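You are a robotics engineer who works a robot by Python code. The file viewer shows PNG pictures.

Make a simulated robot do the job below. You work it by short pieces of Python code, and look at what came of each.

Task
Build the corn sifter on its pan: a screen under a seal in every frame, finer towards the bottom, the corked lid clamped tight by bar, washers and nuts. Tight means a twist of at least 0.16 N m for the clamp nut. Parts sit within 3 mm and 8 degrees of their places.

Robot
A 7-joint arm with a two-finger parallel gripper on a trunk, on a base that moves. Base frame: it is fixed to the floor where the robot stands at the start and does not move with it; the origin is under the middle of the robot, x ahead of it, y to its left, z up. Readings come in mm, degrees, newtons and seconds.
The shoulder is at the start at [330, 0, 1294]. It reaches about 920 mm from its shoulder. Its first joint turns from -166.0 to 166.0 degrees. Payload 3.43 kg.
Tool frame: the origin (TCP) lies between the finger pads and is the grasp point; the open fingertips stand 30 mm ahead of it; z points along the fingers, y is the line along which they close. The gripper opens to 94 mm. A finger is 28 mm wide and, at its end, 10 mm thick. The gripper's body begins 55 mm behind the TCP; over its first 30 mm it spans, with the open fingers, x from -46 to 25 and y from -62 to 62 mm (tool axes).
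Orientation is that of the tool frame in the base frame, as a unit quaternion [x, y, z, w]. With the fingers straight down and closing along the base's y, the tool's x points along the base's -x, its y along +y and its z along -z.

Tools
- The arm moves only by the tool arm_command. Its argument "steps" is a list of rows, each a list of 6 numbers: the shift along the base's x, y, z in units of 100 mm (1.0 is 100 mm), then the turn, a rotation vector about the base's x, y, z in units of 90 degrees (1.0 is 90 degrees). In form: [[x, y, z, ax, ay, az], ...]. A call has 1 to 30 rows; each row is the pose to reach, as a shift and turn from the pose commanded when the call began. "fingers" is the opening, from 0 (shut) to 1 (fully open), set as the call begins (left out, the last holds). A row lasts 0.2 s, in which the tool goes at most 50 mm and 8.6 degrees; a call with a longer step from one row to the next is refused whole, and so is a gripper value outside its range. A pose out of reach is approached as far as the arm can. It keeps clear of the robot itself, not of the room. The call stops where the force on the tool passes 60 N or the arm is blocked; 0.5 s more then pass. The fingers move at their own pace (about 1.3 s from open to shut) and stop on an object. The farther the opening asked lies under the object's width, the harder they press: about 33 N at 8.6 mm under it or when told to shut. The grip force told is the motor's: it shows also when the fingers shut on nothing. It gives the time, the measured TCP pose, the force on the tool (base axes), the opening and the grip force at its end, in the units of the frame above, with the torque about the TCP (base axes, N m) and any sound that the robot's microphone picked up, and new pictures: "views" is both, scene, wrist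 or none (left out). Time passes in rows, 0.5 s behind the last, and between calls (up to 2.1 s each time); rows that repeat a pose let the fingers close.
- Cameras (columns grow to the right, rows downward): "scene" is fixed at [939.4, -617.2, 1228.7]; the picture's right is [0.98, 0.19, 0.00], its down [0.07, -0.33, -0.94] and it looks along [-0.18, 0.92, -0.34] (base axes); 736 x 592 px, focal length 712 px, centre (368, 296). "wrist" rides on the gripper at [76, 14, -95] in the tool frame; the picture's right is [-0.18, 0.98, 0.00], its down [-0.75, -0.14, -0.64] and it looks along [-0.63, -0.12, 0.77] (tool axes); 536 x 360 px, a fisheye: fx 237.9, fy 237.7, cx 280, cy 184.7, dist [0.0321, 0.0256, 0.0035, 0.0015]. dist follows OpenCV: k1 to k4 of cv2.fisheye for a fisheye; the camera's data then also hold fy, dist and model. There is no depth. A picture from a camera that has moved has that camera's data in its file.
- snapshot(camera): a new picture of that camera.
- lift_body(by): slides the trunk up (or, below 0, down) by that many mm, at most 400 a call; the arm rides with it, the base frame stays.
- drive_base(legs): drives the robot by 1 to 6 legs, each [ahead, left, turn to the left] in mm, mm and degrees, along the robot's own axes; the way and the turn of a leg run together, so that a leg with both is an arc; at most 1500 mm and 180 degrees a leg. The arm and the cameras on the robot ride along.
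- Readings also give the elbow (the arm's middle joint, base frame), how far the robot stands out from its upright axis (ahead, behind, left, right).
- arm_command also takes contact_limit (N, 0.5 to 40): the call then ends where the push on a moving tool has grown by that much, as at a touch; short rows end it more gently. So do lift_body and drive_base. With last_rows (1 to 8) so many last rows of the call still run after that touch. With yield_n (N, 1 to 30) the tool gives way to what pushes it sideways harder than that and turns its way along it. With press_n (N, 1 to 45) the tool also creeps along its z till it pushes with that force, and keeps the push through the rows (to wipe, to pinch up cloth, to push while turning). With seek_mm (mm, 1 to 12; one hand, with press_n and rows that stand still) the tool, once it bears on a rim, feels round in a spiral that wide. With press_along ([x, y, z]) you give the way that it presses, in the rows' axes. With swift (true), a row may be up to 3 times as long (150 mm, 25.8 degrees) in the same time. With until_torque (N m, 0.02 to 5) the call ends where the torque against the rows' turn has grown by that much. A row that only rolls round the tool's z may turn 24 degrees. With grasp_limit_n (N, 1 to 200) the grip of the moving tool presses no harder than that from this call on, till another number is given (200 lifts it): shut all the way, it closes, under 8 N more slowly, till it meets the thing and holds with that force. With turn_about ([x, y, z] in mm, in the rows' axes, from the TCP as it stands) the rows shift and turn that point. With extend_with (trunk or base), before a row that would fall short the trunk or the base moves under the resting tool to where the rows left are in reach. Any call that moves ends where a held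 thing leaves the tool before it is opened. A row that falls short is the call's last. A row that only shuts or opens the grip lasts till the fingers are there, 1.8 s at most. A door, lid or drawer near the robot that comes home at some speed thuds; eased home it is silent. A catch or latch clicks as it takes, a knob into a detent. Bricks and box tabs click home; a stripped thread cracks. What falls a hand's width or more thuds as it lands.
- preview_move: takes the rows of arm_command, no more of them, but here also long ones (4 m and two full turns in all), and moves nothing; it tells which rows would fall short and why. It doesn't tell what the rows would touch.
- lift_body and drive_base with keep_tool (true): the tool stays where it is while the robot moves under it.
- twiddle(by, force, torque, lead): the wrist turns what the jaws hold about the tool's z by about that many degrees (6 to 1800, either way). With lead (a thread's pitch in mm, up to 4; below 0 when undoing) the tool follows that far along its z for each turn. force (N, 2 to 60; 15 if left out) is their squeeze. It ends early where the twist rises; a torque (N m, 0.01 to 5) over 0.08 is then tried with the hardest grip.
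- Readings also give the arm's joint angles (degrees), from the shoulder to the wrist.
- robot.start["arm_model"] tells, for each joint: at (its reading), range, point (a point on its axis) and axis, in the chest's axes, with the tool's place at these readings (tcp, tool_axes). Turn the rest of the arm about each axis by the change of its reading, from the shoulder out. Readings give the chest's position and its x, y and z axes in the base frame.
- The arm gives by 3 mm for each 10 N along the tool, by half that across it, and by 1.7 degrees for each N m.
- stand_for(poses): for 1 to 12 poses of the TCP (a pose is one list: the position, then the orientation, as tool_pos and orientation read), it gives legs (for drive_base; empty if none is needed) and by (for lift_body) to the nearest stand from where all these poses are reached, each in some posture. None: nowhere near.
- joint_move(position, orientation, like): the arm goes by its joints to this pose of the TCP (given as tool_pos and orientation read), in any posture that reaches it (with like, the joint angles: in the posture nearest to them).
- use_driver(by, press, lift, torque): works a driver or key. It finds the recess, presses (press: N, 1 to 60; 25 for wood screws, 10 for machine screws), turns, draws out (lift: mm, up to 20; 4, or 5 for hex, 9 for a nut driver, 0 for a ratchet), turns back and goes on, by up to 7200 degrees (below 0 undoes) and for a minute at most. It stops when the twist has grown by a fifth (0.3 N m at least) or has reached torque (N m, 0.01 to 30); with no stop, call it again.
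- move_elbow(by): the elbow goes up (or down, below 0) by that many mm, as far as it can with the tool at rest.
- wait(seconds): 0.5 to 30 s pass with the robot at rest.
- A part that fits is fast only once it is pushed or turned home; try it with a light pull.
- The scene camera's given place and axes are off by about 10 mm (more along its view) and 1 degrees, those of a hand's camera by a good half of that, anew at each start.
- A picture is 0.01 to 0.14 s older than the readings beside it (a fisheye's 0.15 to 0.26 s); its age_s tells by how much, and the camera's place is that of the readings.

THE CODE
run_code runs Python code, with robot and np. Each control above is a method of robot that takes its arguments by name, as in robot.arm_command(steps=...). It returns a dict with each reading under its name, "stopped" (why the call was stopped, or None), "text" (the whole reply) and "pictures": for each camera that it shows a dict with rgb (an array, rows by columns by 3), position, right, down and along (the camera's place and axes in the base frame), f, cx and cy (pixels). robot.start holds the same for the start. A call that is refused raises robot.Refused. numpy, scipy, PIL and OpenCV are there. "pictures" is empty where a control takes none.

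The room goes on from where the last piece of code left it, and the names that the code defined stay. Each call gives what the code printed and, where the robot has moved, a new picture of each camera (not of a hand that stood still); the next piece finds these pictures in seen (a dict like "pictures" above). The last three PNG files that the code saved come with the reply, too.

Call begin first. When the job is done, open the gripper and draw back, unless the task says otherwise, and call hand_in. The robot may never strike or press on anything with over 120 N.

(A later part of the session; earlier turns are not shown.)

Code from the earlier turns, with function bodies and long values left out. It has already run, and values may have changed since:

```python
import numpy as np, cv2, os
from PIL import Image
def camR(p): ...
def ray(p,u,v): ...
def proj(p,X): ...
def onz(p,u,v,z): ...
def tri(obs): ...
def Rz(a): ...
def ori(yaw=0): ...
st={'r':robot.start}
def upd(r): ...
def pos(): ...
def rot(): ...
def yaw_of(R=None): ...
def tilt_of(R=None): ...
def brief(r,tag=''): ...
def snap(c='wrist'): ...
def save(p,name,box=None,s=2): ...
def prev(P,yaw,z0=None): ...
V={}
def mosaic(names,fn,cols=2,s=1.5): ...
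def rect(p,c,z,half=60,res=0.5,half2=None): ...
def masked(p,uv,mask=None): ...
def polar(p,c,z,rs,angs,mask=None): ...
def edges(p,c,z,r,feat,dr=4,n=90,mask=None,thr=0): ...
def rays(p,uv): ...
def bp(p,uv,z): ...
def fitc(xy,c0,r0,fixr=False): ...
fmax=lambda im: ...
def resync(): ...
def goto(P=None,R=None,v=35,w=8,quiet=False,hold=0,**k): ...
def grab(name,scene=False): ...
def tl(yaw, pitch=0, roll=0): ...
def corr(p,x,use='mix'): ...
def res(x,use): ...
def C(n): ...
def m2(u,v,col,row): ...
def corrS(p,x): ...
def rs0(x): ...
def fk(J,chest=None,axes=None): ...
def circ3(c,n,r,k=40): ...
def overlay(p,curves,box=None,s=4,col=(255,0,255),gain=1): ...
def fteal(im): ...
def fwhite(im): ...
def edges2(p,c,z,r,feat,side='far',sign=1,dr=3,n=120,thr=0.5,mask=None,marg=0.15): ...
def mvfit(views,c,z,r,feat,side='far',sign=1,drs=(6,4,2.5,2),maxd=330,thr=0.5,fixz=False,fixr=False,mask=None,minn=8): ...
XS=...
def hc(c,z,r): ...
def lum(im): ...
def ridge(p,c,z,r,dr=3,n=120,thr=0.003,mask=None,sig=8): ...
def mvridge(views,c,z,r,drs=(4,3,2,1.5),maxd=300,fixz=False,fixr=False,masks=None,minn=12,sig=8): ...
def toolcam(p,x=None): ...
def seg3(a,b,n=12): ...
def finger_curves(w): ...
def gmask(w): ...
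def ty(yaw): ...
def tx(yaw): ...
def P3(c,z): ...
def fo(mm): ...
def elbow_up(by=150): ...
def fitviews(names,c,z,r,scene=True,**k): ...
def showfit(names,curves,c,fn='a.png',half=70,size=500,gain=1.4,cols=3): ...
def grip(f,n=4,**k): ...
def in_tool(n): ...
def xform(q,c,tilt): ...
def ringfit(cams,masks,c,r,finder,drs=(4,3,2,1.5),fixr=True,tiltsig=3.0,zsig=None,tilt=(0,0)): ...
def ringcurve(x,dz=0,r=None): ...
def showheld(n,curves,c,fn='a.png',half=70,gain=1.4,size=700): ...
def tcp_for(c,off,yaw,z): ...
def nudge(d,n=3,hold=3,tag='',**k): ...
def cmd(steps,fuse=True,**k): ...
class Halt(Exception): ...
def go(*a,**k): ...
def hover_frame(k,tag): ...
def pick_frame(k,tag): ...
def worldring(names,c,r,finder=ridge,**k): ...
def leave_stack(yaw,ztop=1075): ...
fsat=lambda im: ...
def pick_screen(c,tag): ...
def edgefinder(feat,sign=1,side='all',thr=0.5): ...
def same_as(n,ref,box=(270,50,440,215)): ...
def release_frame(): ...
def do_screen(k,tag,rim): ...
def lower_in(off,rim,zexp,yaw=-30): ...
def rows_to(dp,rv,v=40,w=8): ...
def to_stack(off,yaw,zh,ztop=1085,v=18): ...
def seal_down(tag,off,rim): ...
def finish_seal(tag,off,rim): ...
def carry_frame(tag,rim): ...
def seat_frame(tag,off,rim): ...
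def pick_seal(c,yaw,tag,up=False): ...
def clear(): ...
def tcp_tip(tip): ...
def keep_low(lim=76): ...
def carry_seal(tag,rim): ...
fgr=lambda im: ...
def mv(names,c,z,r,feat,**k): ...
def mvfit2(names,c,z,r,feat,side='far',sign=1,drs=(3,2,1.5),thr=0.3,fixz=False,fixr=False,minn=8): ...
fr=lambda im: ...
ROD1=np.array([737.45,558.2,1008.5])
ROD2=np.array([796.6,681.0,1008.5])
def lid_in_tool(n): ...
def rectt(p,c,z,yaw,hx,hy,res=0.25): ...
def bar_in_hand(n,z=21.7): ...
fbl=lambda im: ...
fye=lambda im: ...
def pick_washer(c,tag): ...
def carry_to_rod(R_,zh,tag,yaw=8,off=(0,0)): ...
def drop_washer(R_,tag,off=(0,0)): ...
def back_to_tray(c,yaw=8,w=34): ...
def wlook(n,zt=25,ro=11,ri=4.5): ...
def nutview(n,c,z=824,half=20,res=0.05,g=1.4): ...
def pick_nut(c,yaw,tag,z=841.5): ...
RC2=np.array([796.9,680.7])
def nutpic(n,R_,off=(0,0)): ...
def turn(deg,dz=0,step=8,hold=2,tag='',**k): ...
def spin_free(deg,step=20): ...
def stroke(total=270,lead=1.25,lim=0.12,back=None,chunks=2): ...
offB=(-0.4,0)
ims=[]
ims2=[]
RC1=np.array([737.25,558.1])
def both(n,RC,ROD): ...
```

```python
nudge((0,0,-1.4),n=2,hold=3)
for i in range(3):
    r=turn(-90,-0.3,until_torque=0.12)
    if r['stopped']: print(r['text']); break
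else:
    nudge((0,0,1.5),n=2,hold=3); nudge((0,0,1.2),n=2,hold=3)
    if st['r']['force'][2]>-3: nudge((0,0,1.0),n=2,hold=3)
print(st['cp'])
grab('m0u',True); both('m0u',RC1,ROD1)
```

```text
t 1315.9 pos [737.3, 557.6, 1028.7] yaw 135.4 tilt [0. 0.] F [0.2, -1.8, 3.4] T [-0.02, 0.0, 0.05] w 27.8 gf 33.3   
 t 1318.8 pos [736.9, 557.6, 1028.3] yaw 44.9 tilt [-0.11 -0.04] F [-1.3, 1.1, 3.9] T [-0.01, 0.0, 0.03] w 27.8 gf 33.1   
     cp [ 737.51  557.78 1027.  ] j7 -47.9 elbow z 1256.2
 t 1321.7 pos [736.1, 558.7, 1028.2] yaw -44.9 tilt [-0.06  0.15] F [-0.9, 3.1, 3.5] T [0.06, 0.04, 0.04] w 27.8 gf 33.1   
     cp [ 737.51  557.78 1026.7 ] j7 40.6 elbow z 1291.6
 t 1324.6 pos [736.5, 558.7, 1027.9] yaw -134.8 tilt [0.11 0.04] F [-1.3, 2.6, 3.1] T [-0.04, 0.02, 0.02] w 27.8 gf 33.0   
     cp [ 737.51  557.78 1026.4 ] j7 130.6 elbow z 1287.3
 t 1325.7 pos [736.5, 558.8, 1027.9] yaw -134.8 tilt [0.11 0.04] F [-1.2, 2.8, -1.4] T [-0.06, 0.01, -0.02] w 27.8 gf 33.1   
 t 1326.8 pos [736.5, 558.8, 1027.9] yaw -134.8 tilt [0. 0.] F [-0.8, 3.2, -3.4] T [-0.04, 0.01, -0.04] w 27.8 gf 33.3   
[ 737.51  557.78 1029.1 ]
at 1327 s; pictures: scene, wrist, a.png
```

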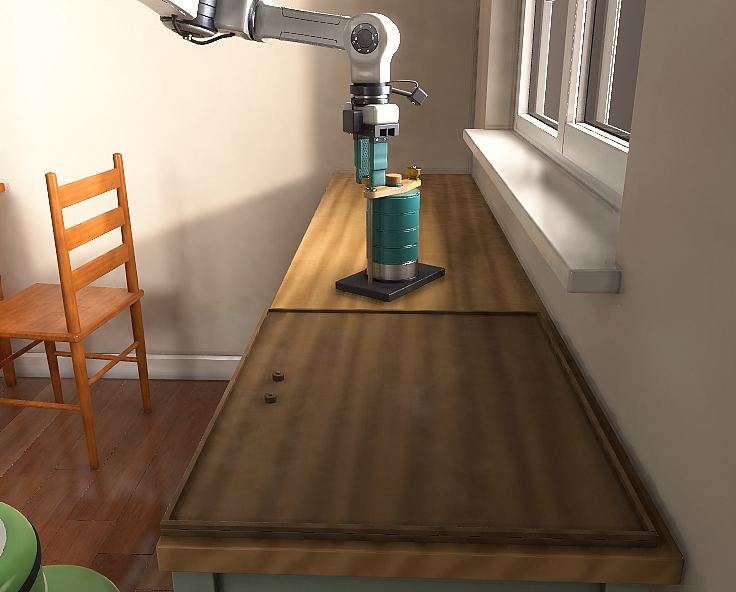

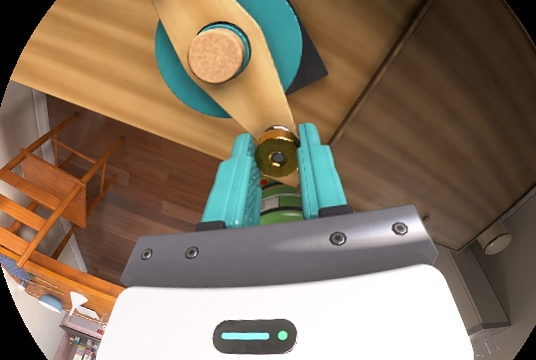

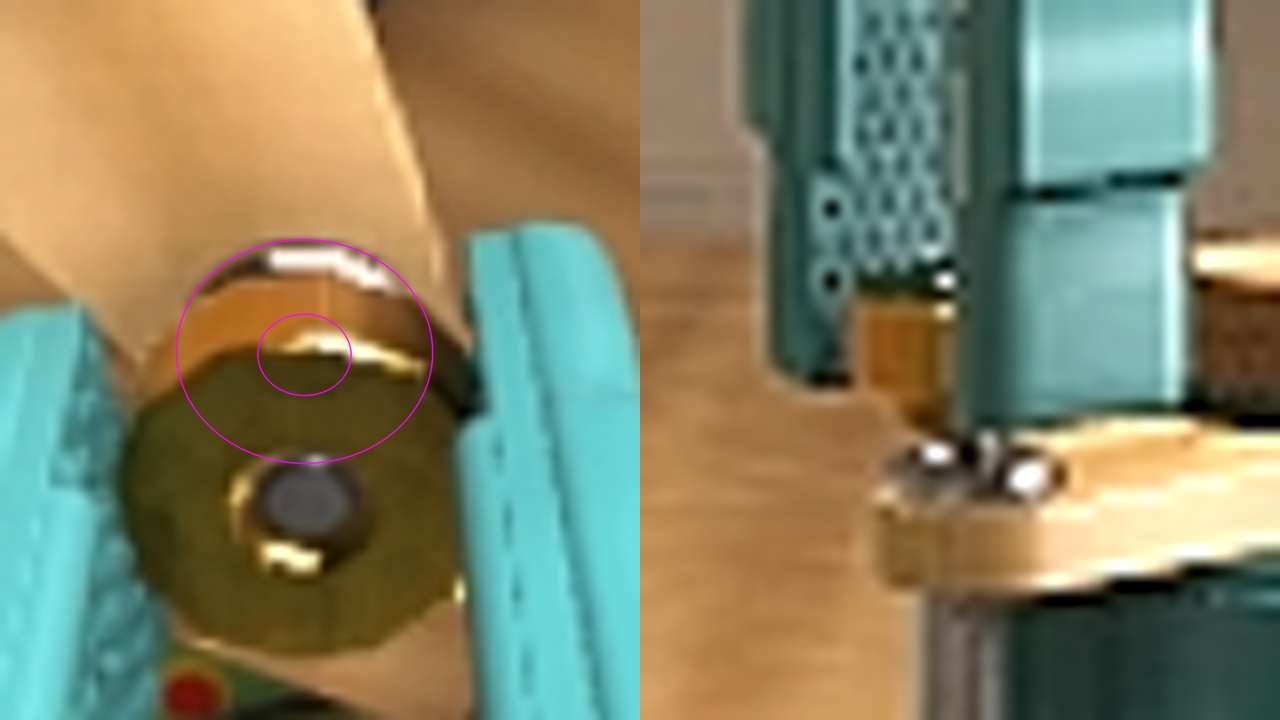

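```python
nudge((-0.3,0.35,-1.4),n=2,hold=2)
for i in range(4):
    r=stroke()
    if r['stopped']: break
grab('m0v',True); both('m0v',RC1,ROD1)
```

```text
t 1328.2 pos [736.5, 558.8, 1027.9] yaw -134.8 tilt [0.11 0.04] F [1.0, 4.0, -0.8] T [-0.05, 0.01, 0.01] w 27.8 gf 33.0   
grip t 1333.8 pos [736.4, 557.7, 1028.1] yaw 135.2 tilt [-0.06  0.15] F [-0.4, 0.4, 1.0] T [0.01, -0.05, 0.03] w 28.8 gf 32.9   
 t 1337.7 pos [736.9, 557.5, 1027.6] yaw -0.0 tilt [0.34 0.  ] F [1.9, 0.2, 1.0] T [0.02, 0.04, 0.02] w 28.8 gf 33.0   
     cp [ 737.21  558.13 1027.24] j7 -3.7 elbow z 1269.0
 t 1341.6 pos [736.1, 557.5, 1027.2] yaw -134.7 tilt [-0.32 -0.13] F [-0.3, -0.7, 0.5] T [0.0, -0.01, -0.04] w 28.8 gf 33.1   
     cp [ 737.21  558.13 1026.77] j7 130.4 elbow z 1286.1
grip t 1347.5 pos [736.9, 558.6, 1026.1] yaw 135.2 tilt [-0.11  0.04] F [0.2, 0.6, 0.3] T [0.0, 0.05, 0.01] w 27.9 gf 33.3   
 t 1351.4 pos [737.2, 558.1, 1026.4] yaw 0.1 tilt [-0.11 -0.  ] F [0.3, -0.1, 1.2] T [0.01, -0.03, -0.01] w 27.9 gf 32.7   
     cp [ 737.21  558.13 1026.3 ] j7 -3.6 elbow z 1267.6
 t 1355.3 pos [737.0, 557.9, 1025.9] yaw -134.7 tilt [-0.36 -0.03] F [-0.2, -0.1, 1.3] T [0.02, 0.05, -0.04] w 27.9 gf 33.4   
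     cp [ 737.21  558.13 1025.83] j7 130.4 elbow z 1286.6
grip t 1360.9 pos [737.3, 558.1, 1025.7] yaw 135.2 tilt [-0.08  0.41] F [1.7, 2.2, -0.4] T [0.03, -0.07, 0.0] w 29.2 gf 33.0   
 t 1364.8 pos [738.0, 558.2, 1024.6] yaw -0.1 tilt [ 0.23 -0.11] F [4.0, 1.4, 0.0] T [0.01, 0.04, 0.03] w 29.2 gf 33.2   
     cp [ 737.21  558.13 1025.36] j7 -3.3 elbow z 1268.7
 t 1368.7 pos [737.5, 557.9, 1024.1] yaw -135.0 tilt [-0.23 -0.34] F [-0.2, 0.1, -0.6] T [-0.01, 0.0, 0.03] w 29.2 gf 32.9   
     cp [ 737.21  558.13 1024.89] j7 130.7 elbow z 1292.5
grip t 1374.3 pos [736.6, 558.1, 1024.7] yaw 135.0 tilt [0.09 0.21] F [1.7, 0.6, 0.4] T [0.02, -0.02, 0.06] w 27.9 gf 32.6   
 t 1378.2 pos [736.7, 558.2, 1024.2] yaw -0.1 tilt [ 0.11 -0.23] F [3.2, -0.3, 1.1] T [-0.03, 0.05, 0.05] w 27.9 gf 33.2   
     cp [ 737.21  558.13 1024.42] j7 -2.9 elbow z 1262.3
 t 1382.1 pos [737.6, 558.0, 1024.2] yaw -134.8 tilt [-0.3   0.12] F [0.0, -1.1, -0.2] T [-0.01, 0.01, 0.02] w 27.9 gf 33.4   
     cp [ 737.21  558.13 1023.95] j7 130.4 elbow z 1285.3
at 1383 s; pictures: scene, wrist, a.png
```

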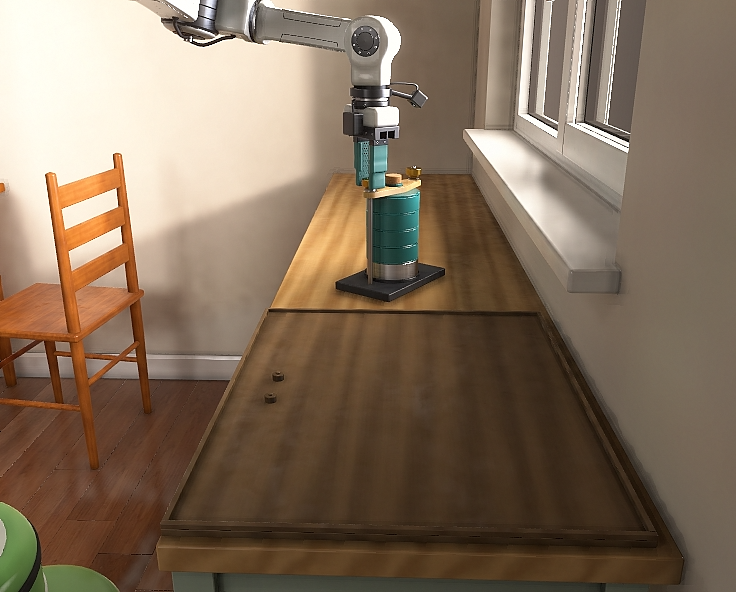

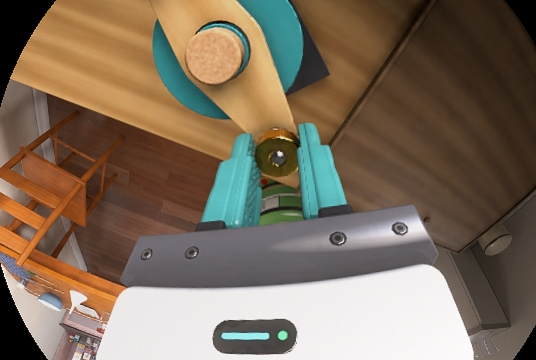

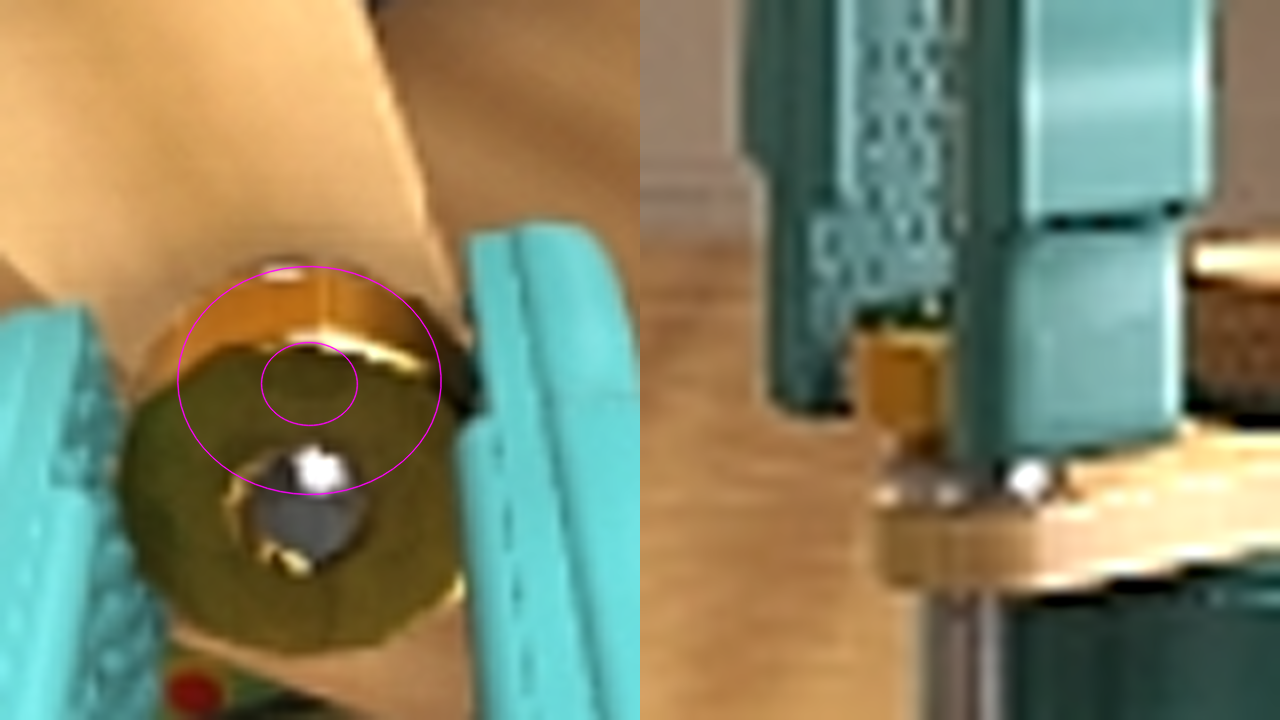

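```python
def regrip(back):
    r=cmd([[0]*6]*2,fingers=fo(39),fuse=False)
    if r['grip_width']<36: raise Halt('not open')
    spin_free(back)
    return grip(0)
regrip(270)
for i in range(3):
    r=turn(-90,-0.31,step=4,until_torque=0.08)
    if r['stopped']: print(r['text']); break
```

```text
grip t 1388.3 pos [737.6, 557.9, 1024.0] yaw 135.2 tilt [-0.06  0.15] F [-0.2, 0.0, -0.2] T [0.0, 0.04, 0.04] w 29.1 gf 32.9   
 t 1392.5 pos [737.5, 558.0, 1023.8] yaw 67.3 tilt [0.1  0.06] F [-0.7, -0.7, 1.3] T [0.0, -0.01, -0.11] w 29.1 gf 32.7 STOP stopped in row 19: the torque grew by the amount asked; the commanded pose is now the measured one 
     cp [ 737.5  558.  1023.8] j7 -68.5 elbow z 1227.7
time: 1392.5
tool_pos: [737.5, 558.0, 1023.8]
orientation: [-0.554, 0.833, 0.0, 0.001]
force: [-0.7, -0.7, 1.3]
ft_torque: [0.0, -0.01, -0.11]
grip_width: 29.1
grip_force: 32.7
joint angles: [-80.5, 71.7, 93.6, 106.6, -71.4, -91.7, -68.5]
elbow: [406.9, 594.0, 1227.7]
joints allow a turn about the tool's z of: [130.0, -110.0]
trunk travel left (down, up): [-543.0, 67.0]
robot x, y, heading: [160.7, 108.3, 24.8]
stands out: [778.0, 450.0, 419.0, 335.0]
chest position: [465.9, 245.9, 1349.2]
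chest axes: [[0.9068, 0.4216, -0.0001], [-0.4216, 0.9068, -0.0001], [0.0001, 0.0001, 1.0]]
stops so far: 4
stopped in row 19: the torque grew by the amount asked; the commanded pose is now the measured one
at 1392 s; pictures: scene, wrist
```

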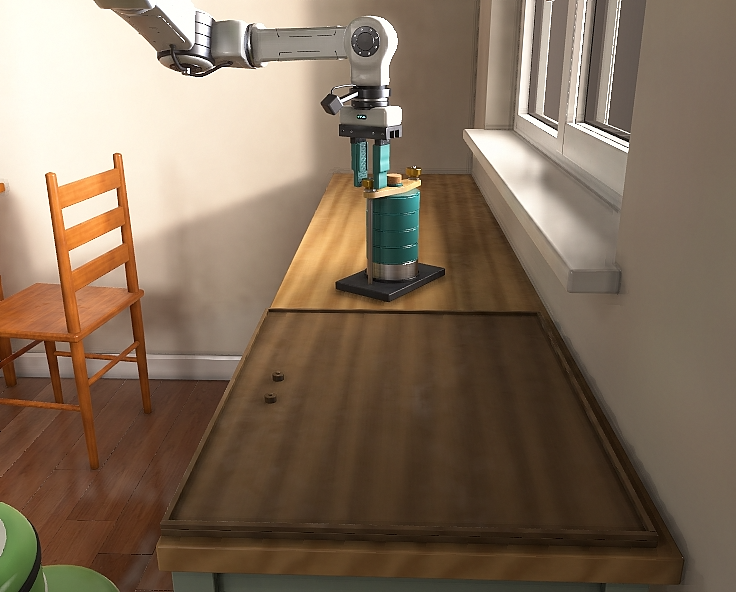

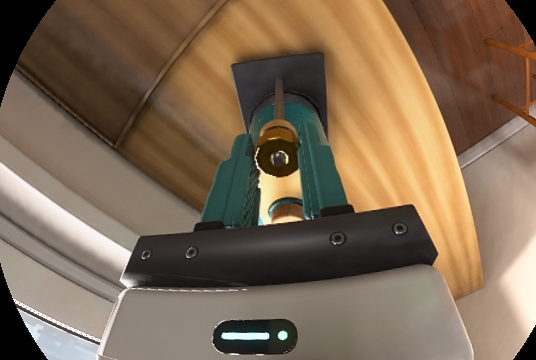

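```python
r=upd(robot.wait(seconds=1)); brief(r)
yB=yaw_of(st['cR']); print(yB)
cmd([[0]*6]*2,fingers=fo(42),fuse=False)
go(P3(st['cp'],1058),None,v=5,contact_limit=3); grab('m0w',True)
go(P3((796.6,680.4),1058),90,v=15); print(clear()); grab('m1z',True)
mosaic([nutview('m0w',RC1,1005),nutview('m1z',RC2,1005)],'a.png',2,1)
q=corrS(V['m1z_s'],XS); u,v=proj(q,ROD2)[0].astype(int)
Image.fromarray(overlay(q,[],(u-60,v-20,u+25,v+40),12,gain=1.1)).save('b.png')
```

```text
t 1393.5 pos [737.5, 558.0, 1023.8] yaw 67.3 tilt [0.1  0.06] F [-0.9, -1.9, 0.7] T [0.03, 0.0, -0.12] w 29.1 gf 33.4   
67.25300544658961
({'wall': 211, 'rod': 208}, [472.8, 609.4, 1254.7], [-69.6, 75.0, 83.6, 77.7, -74.2, -92.9, -72.4])
at 1400 s; pictures: scene, wrist, a.png, b.png
```

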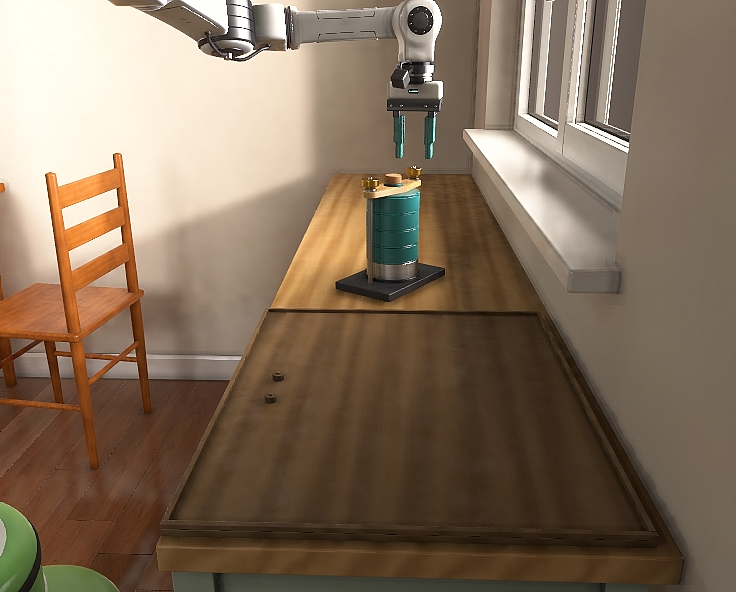

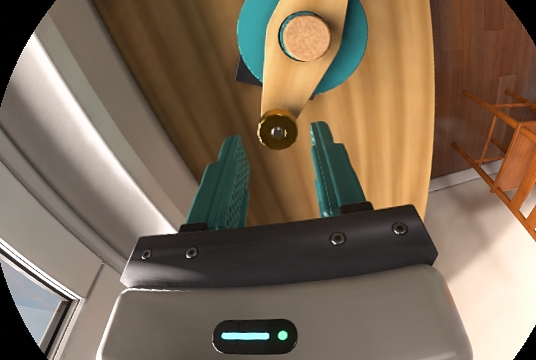

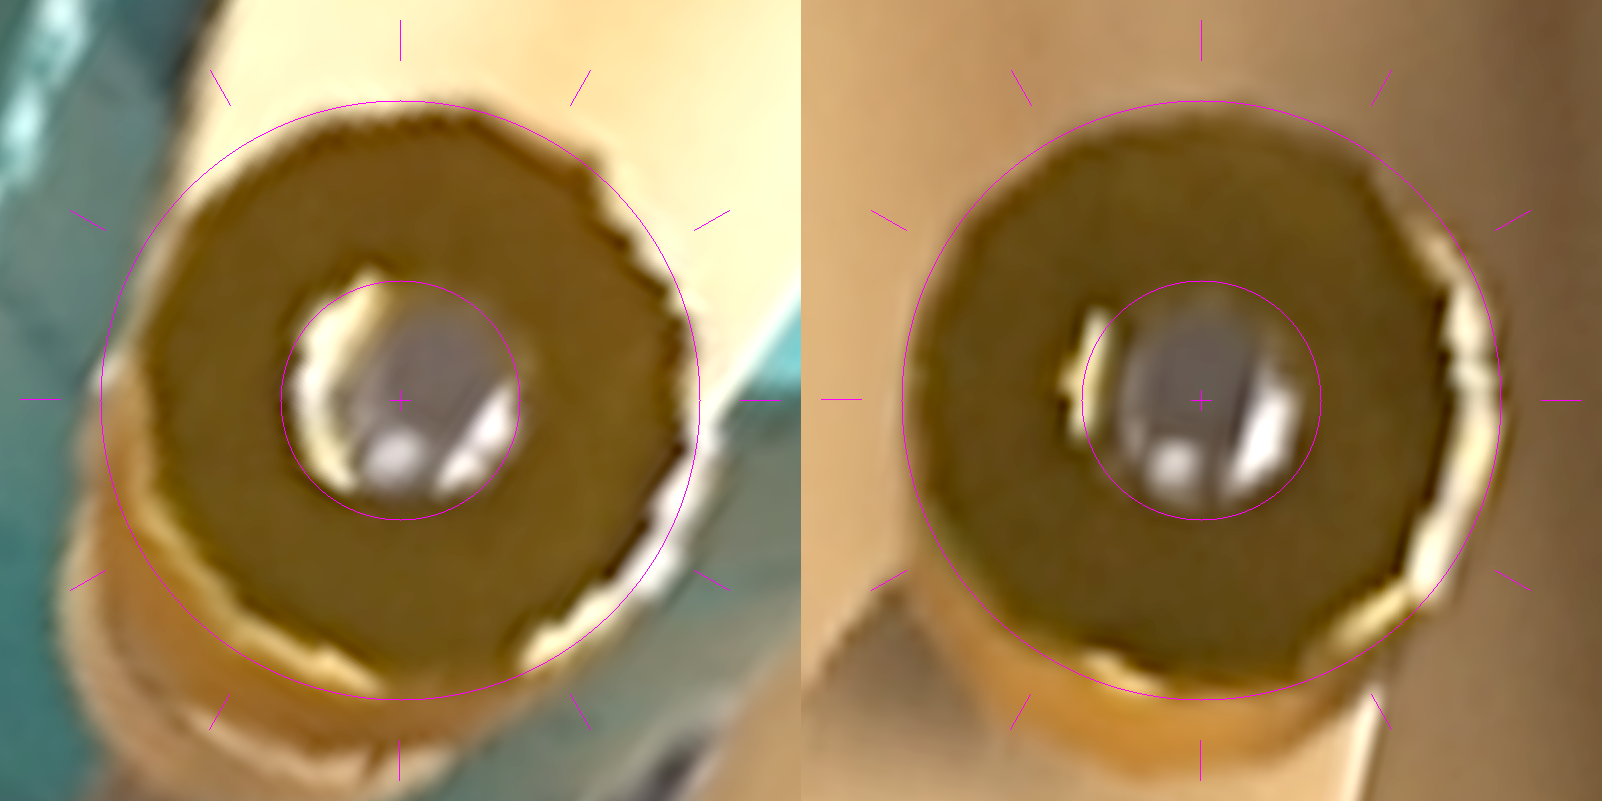

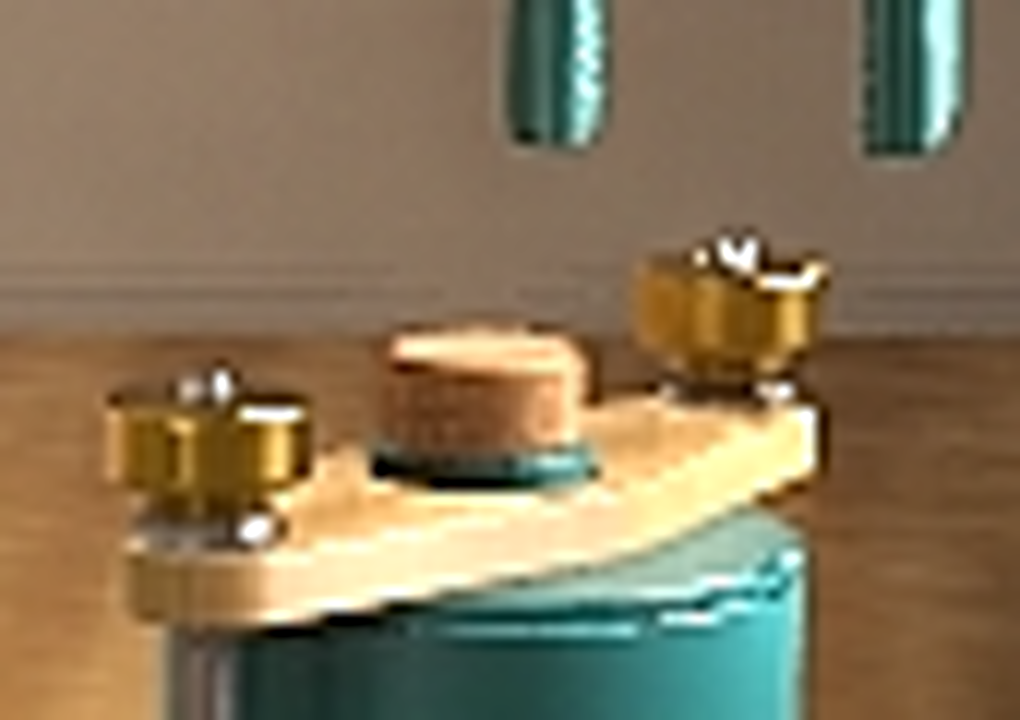

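```python
go(P3((796.6,680.5),1023.8),96,v=3,contact_limit=3); brief(st['r'])
grip(0)
for i in range(3):
    r=turn(-75,-0.26,step=3,until_torque=0.08)
    if r['stopped']: break
r=upd(robot.wait(seconds=1)); brief(r)
```

```text
t 1402.7 pos [795.9, 679.6, 1024.0] yaw 96.1 tilt [-0.16 -0.01] F [-0.8, -0.7, -0.3] T [0.03, -0.01, 0.02] w 42.8 gf 0.2   
grip t 1404.1 pos [796.2, 680.9, 1023.2] yaw 96.0 tilt [0.16 0.01] F [2.7, -0.5, 1.5] T [0.03, -0.05, -0.03] w 27.8 gf 33.0   
 t 1409.8 pos [796.7, 680.6, 1023.0] yaw 22.4 tilt [ 0.02 -0.11] F [0.2, -1.3, 1.9] T [-0.01, 0.04, -0.1] w 27.8 gf 33.3 STOP stopped in row 26: the torque grew by the amount asked; the commanded pose is now the measured one 
     cp [ 796.7  680.6 1023. ] j7 -4.8 elbow z 1257.0
 t 1410.8 pos [796.7, 680.7, 1023.0] yaw 22.7 tilt [0.11 0.02] F [-0.1, -0.9, 1.8] T [-0.05, 0.0, -0.13] w 27.8 gf 32.8
at 1411 s; pictures: scene, wrist
```

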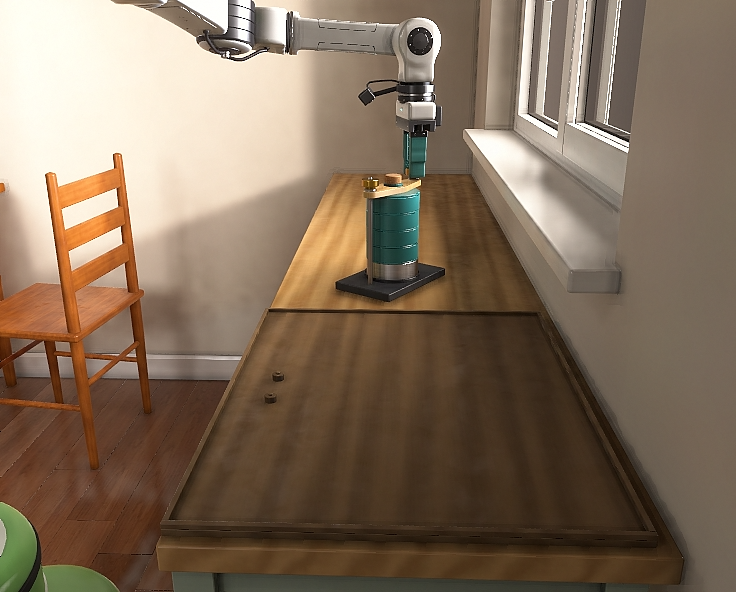

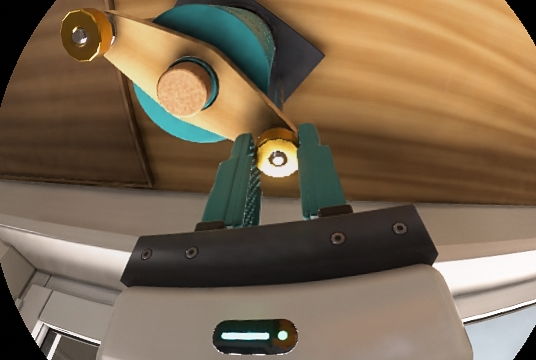

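```python
def tighten(target=0.25,stepdeg=1.0,maxn=25):
    log=[]
    for i in range(maxn):
        rows=[[0,0,0,0,0,-stepdeg*f/90] for f in (0.5,1,1,1,1)]
        r=cmd(rows,fuse=False)
        T=r['ft_torque'][2]; log.append(T)
        print('cmd yaw %.1f  yaw %.1f'%(yaw_of(st['cR']),yaw_of(rot())),'F',r['force'],'T',r['ft_torque'],'w',r['grip_width'],r['stopped'] or '',[l for l in r['text'].split('\n') if any(w in l.lower() for w in ('sound','heard','crack'))] or '')
        if abs(T)>=target or r['stopped']: break
    return log
lg=tighten(0.22,1.0,10)
```

```text
cmd yaw 21.4  yaw 21.9 F [-0.4, -1.4, 1.0] T [-0.01, 0.0, 0.09] w 27.8  
cmd yaw 20.4  yaw 20.9 F [-0.4, -1.7, 1.0] T [0.02, -0.01, 0.05] w 27.8  
cmd yaw 19.4  yaw 20.0 F [-0.4, -1.8, 0.9] T [0.0, 0.0, 0.07] w 27.8  
cmd yaw 18.4  yaw 19.1 F [0.0, -0.4, 1.0] T [0.01, 0.04, 0.09] w 27.8  
cmd yaw 17.4  yaw 18.2 F [-0.6, -1.3, 0.1] T [-0.05, 0.0, 0.13] w 27.8  
cmd yaw 16.4  yaw 16.8 F [-0.6, -0.8, -0.6] T [-0.03, 0.0, 0.15] w 28.0  
cmd yaw 15.4  yaw 16.2 F [-1.0, -1.7, 1.0] T [0.02, 0.02, 0.16] w 28.0  
cmd yaw 14.4  yaw 14.8 F [2.5, 0.3, 1.1] T [0.04, 0.05, 0.17] w 28.0  
cmd yaw 13.4  yaw 14.2 F [2.6, -0.4, 1.3] T [0.02, 0.02, 0.15] w 28.0  
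cmd yaw 12.4  yaw 13.0 F [2.5, -0.7, 1.3] T [-0.01, 0.03, 0.21] w 28.0
at 1422 s; pictures: scene, wrist
```

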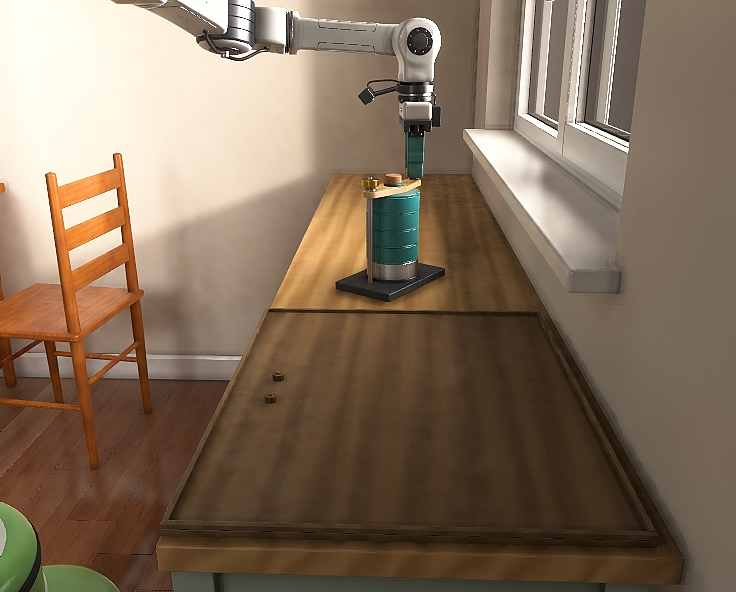

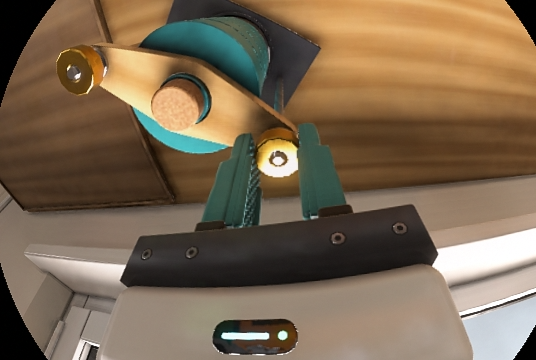

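```python
grab('tA0')
lg=tighten(0.27,1.0,6)
Ts=[]
for i in range(4):
    r=upd(robot.wait(seconds=0.5)); Ts.append(r['ft_torque'][2])
print(Ts,np.mean(Ts))
grab('tA1')
mosaic([overlay(in_tool(n),[],(245,120,315,190),11,gain=0.9) for n in ('tA0','tA1')],'a.png',2,1)
```

```text
cmd yaw 11.4  yaw 12.3 F [0.2, -1.5, -0.3] T [0.0, 0.0, 0.16] w 28.0  
cmd yaw 10.4  yaw 11.0 F [-1.3, -1.3, 2.2] T [-0.02, -0.02, 0.23] w 28.0  
cmd yaw 9.4  yaw 10.2 F [0.0, -1.8, -0.1] T [0.0, 0.0, 0.21] w 28.0  
cmd yaw 8.4  yaw 9.1 F [-0.8, -1.1, 1.3] T [-0.02, 0.01, 0.27] w 28.0  
[0.21, 0.19, 0.22, 0.17] 0.1975
at 1429 s; pictures: scene, wrist, a.png
```

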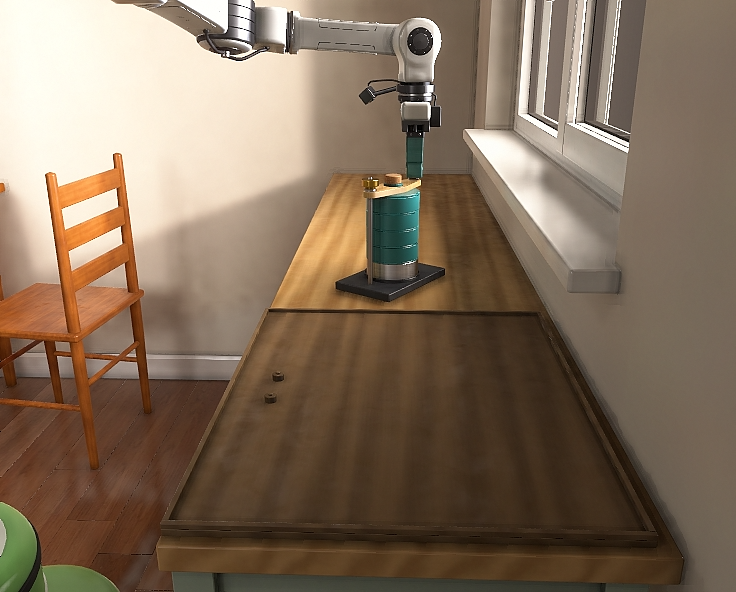

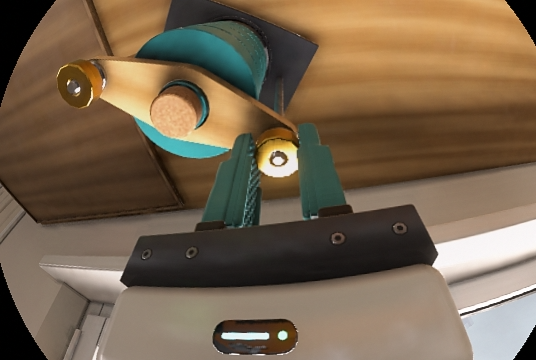

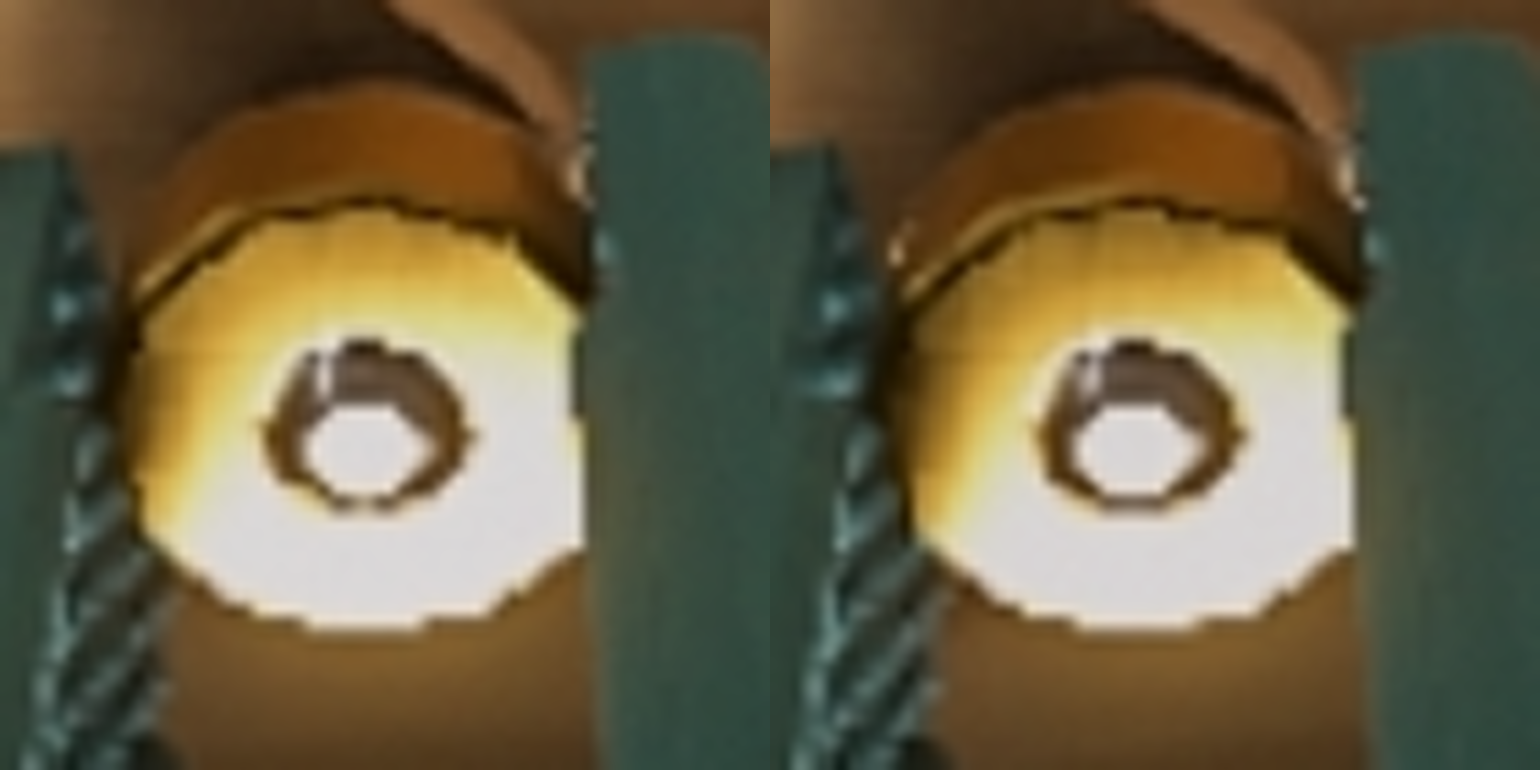

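```python
yA=yaw_of(rot()); print('yA',yA)
cmd([[0]*6]*2,fingers=fo(42),fuse=False)
go(P3(st['cp'],1058),None,v=5,contact_limit=3)
go(P3((737.3,558.1),1058),66,v=15); print(clear())
go(P3((737.3,558.1),1023.8),66,v=3,contact_limit=3); brief(st['r'])
grip(0); grab('tB0')
lg=tighten(0.24,1.0,20)
Ts=[]
for i in range(4):
    r=upd(robot.wait(seconds=0.5)); Ts.append(r['ft_torque'][2])
print(Ts,np.mean(Ts))
grab('tB1')
mosaic([overlay(in_tool(n),[],(245,120,315,190),11,gain=1.5) for n in ('tB0','tB1')],'a.png',2,1)
```

```text
yA 8.946812918722408
({'wall': 252, 'rod': 210}, [407.8, 599.4, 1242.5], [-80.1, 73.3, 89.6, 108.0, -74.0, -95.5, -68.7])
 t 1437.2 pos [737.2, 558.2, 1023.1] yaw 65.9 tilt [-0.12  0.19] F [-0.5, -0.1, -0.8] T [0.02, -0.02, -0.06] w 42.6 gf 0.0   
grip t 1438.8 pos [736.9, 558.6, 1022.9] yaw 65.9 tilt [-0.12  0.19] F [1.3, 3.2, -0.5] T [0.01, 0.01, -0.02] w 28.7 gf 32.8   
cmd yaw 65.0  yaw 65.5 F [-0.1, 2.0, 0.1] T [-0.09, -0.04, 0.12] w 28.7  
cmd yaw 64.0  yaw 64.3 F [-1.0, 1.2, -0.6] T [0.01, -0.02, 0.14] w 28.7  
cmd yaw 63.0  yaw 63.5 F [-0.3, 3.1, -0.3] T [-0.02, -0.03, 0.1] w 28.7  
cmd yaw 62.0  yaw 62.7 F [-1.6, 3.5, 0.5] T [-0.03, -0.06, 0.11] w 28.7  
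cmd yaw 61.0  yaw 61.3 F [-0.3, 2.5, 0.2] T [0.0, -0.06, 0.2] w 28.7  
cmd yaw 60.0  yaw 60.6 F [-0.8, 1.9, -0.1] T [0.01, -0.08, 0.19] w 28.7  
cmd yaw 59.0  yaw 59.5 F [-0.3, -1.3, 1.8] T [0.02, 0.03, 0.17] w 28.7  
cmd yaw 58.0  yaw 58.8 F [-0.6, 2.5, 0.6] T [0.0, -0.03, 0.15] w 28.7  
cmd yaw 57.0  yaw 57.7 F [-1.0, 3.4, -0.4] T [0.02, -0.04, 0.23] w 28.7  
cmd yaw 56.0  yaw 56.7 F [-1.5, 2.3, -0.5] T [0.04, 0.01, 0.19] w 28.7  
cmd yaw 55.0  yaw 55.2 F [-1.9, 1.6, 0.1] T [0.04, 0.0, 0.19] w 28.7  
cmd yaw 54.0  yaw 54.5 F [-1.2, 1.9, -0.6] T [0.03, 0.01, 0.17] w 28.9  
cmd yaw 53.0  yaw 53.2 F [-0.9, 0.2, 0.0] T [0.01, 0.02, 0.19] w 28.8  
cmd yaw 52.0  yaw 52.3 F [-1.5, -0.6, 0.0] T [-0.02, -0.01, 0.18] w 28.8  
cmd yaw 51.0  yaw 51.4 F [0.0, 0.1, 0.5] T [-0.01, 0.01, 0.12] w 28.8  
cmd yaw 50.0  yaw 50.4 F [-1.6, 0.2, -0.5] T [0.0, 0.01, 0.14] w 28.7  
cmd yaw 49.0  yaw 49.3 F [-0.5, -0.6, -0.1] T [0.01, 0.02, 0.12] w 28.6  
cmd yaw 48.0  yaw 48.3 F [0.6, -0.8, -0.2] T [0.0, 0.01, 0.11] w 28.4  
cmd yaw 47.0  yaw 47.3 F [-0.3, -0.3, 0.0] T [0.04, 0.01, 0.08] w 28.3  
cmd yaw 46.0  yaw 46.3 F [1.3, 2.0, 0.3] T [0.01, -0.03, 0.0] w 28.1  
[0.02, -0.02, -0.01, -0.03] -0.01
at 1464 s; pictures: scene, wrist, a.png
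```

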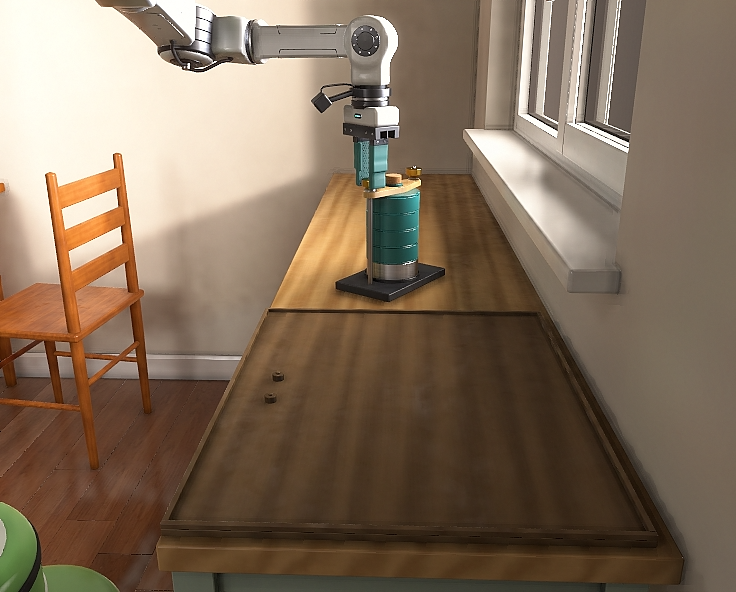

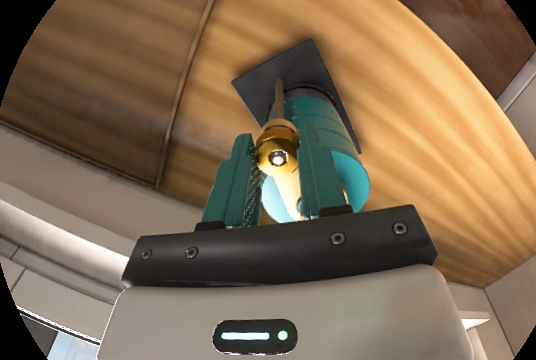

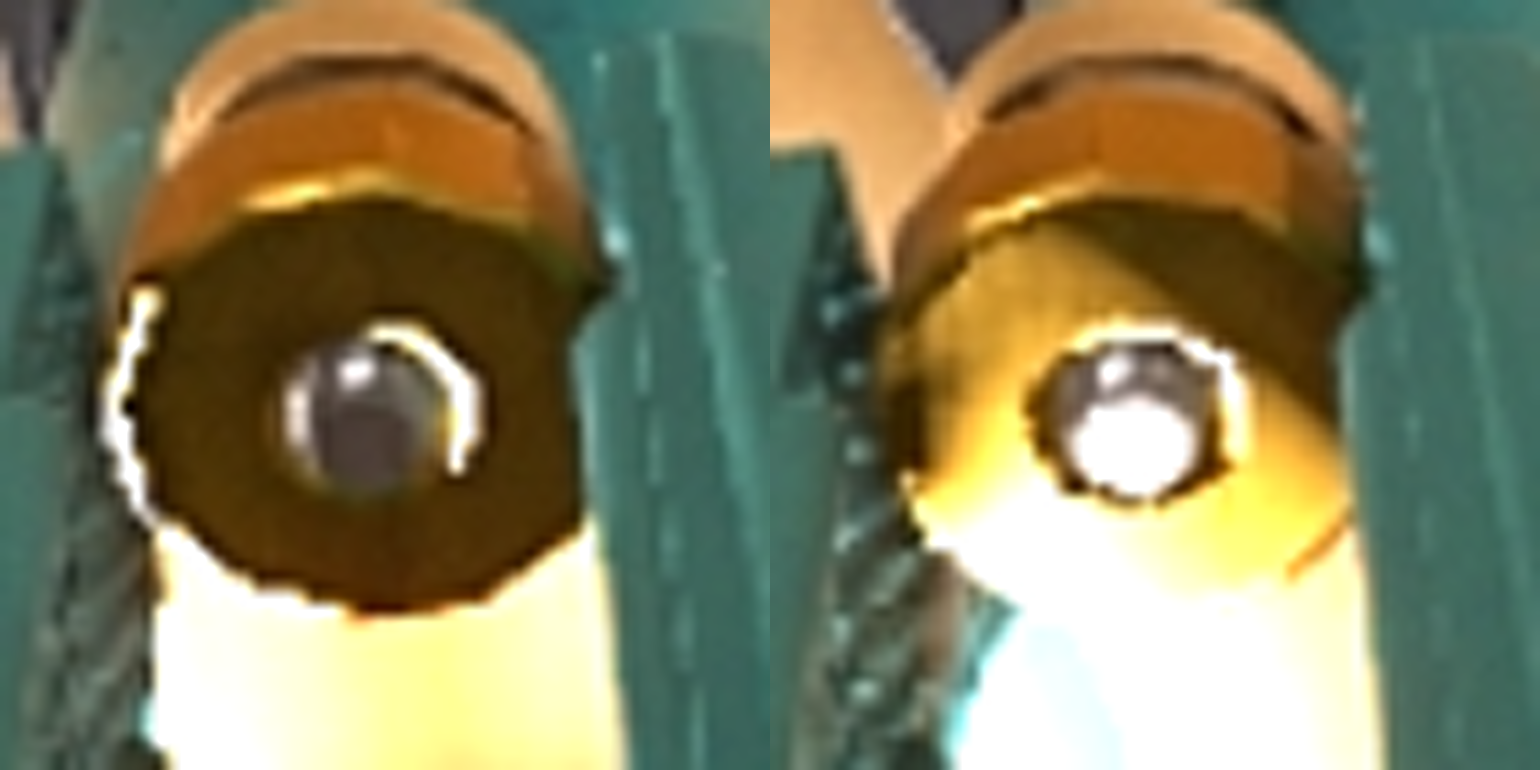

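```python
print(r['text'])
cmd([[0]*6]*2,fingers=fo(40),fuse=False)
go(P3(st['cp'],1058),None,v=5,contact_limit=3)
go(P3((737.3,558.1),1058),100,v=15); grab('tB2',True)
go(P3((737.3,558.1),1058),130,v=15); grab('tB3',True)
mosaic([nutview('tB2',RC1,1005,g=1.8),nutview('tB3',RC1,1005,g=1.8)],'a.png',2,1)
q=corrS(V['tB3_s'],XS); u,v=proj(q,ROD2)[0].astype(int)
Image.fromarray(overlay(q,[],(u-60,v-20,u+25,v+40),12,gain=1.1)).save('b.png')
```

```text
time: 1463.3
tool_pos: [737.0, 557.7, 1023.1]
orientation: [-0.393, 0.92, -0.001, 0.001]
force: [-1.2, 2.6, -0.3]
mean force: [-0.39, 3.05, 0.36]
ft_torque: [0.0, -0.08, -0.03]
grip_width: 28.1
grip_force: 33.2
joint angles: [-80.3, 73.2, 94.7, 106.4, -72.6, -90.2, -47.9]
elbow: [407.9, 600.2, 1238.0]
trunk travel left (down, up): [-543.0, 67.0]
robot x, y, heading: [160.7, 108.3, 24.8]
stands out: [778.0, 450.0, 421.0, 335.0]
chest position: [466.1, 246.9, 1349.4]
chest axes: [[0.9067, 0.4217, -0.0002], [-0.4217, 0.9067, -0.0002], [0.0001, 0.0003, 1.0]]
stops so far: 4
at 1471 s; pictures: scene, wrist, a.png, b.png
```

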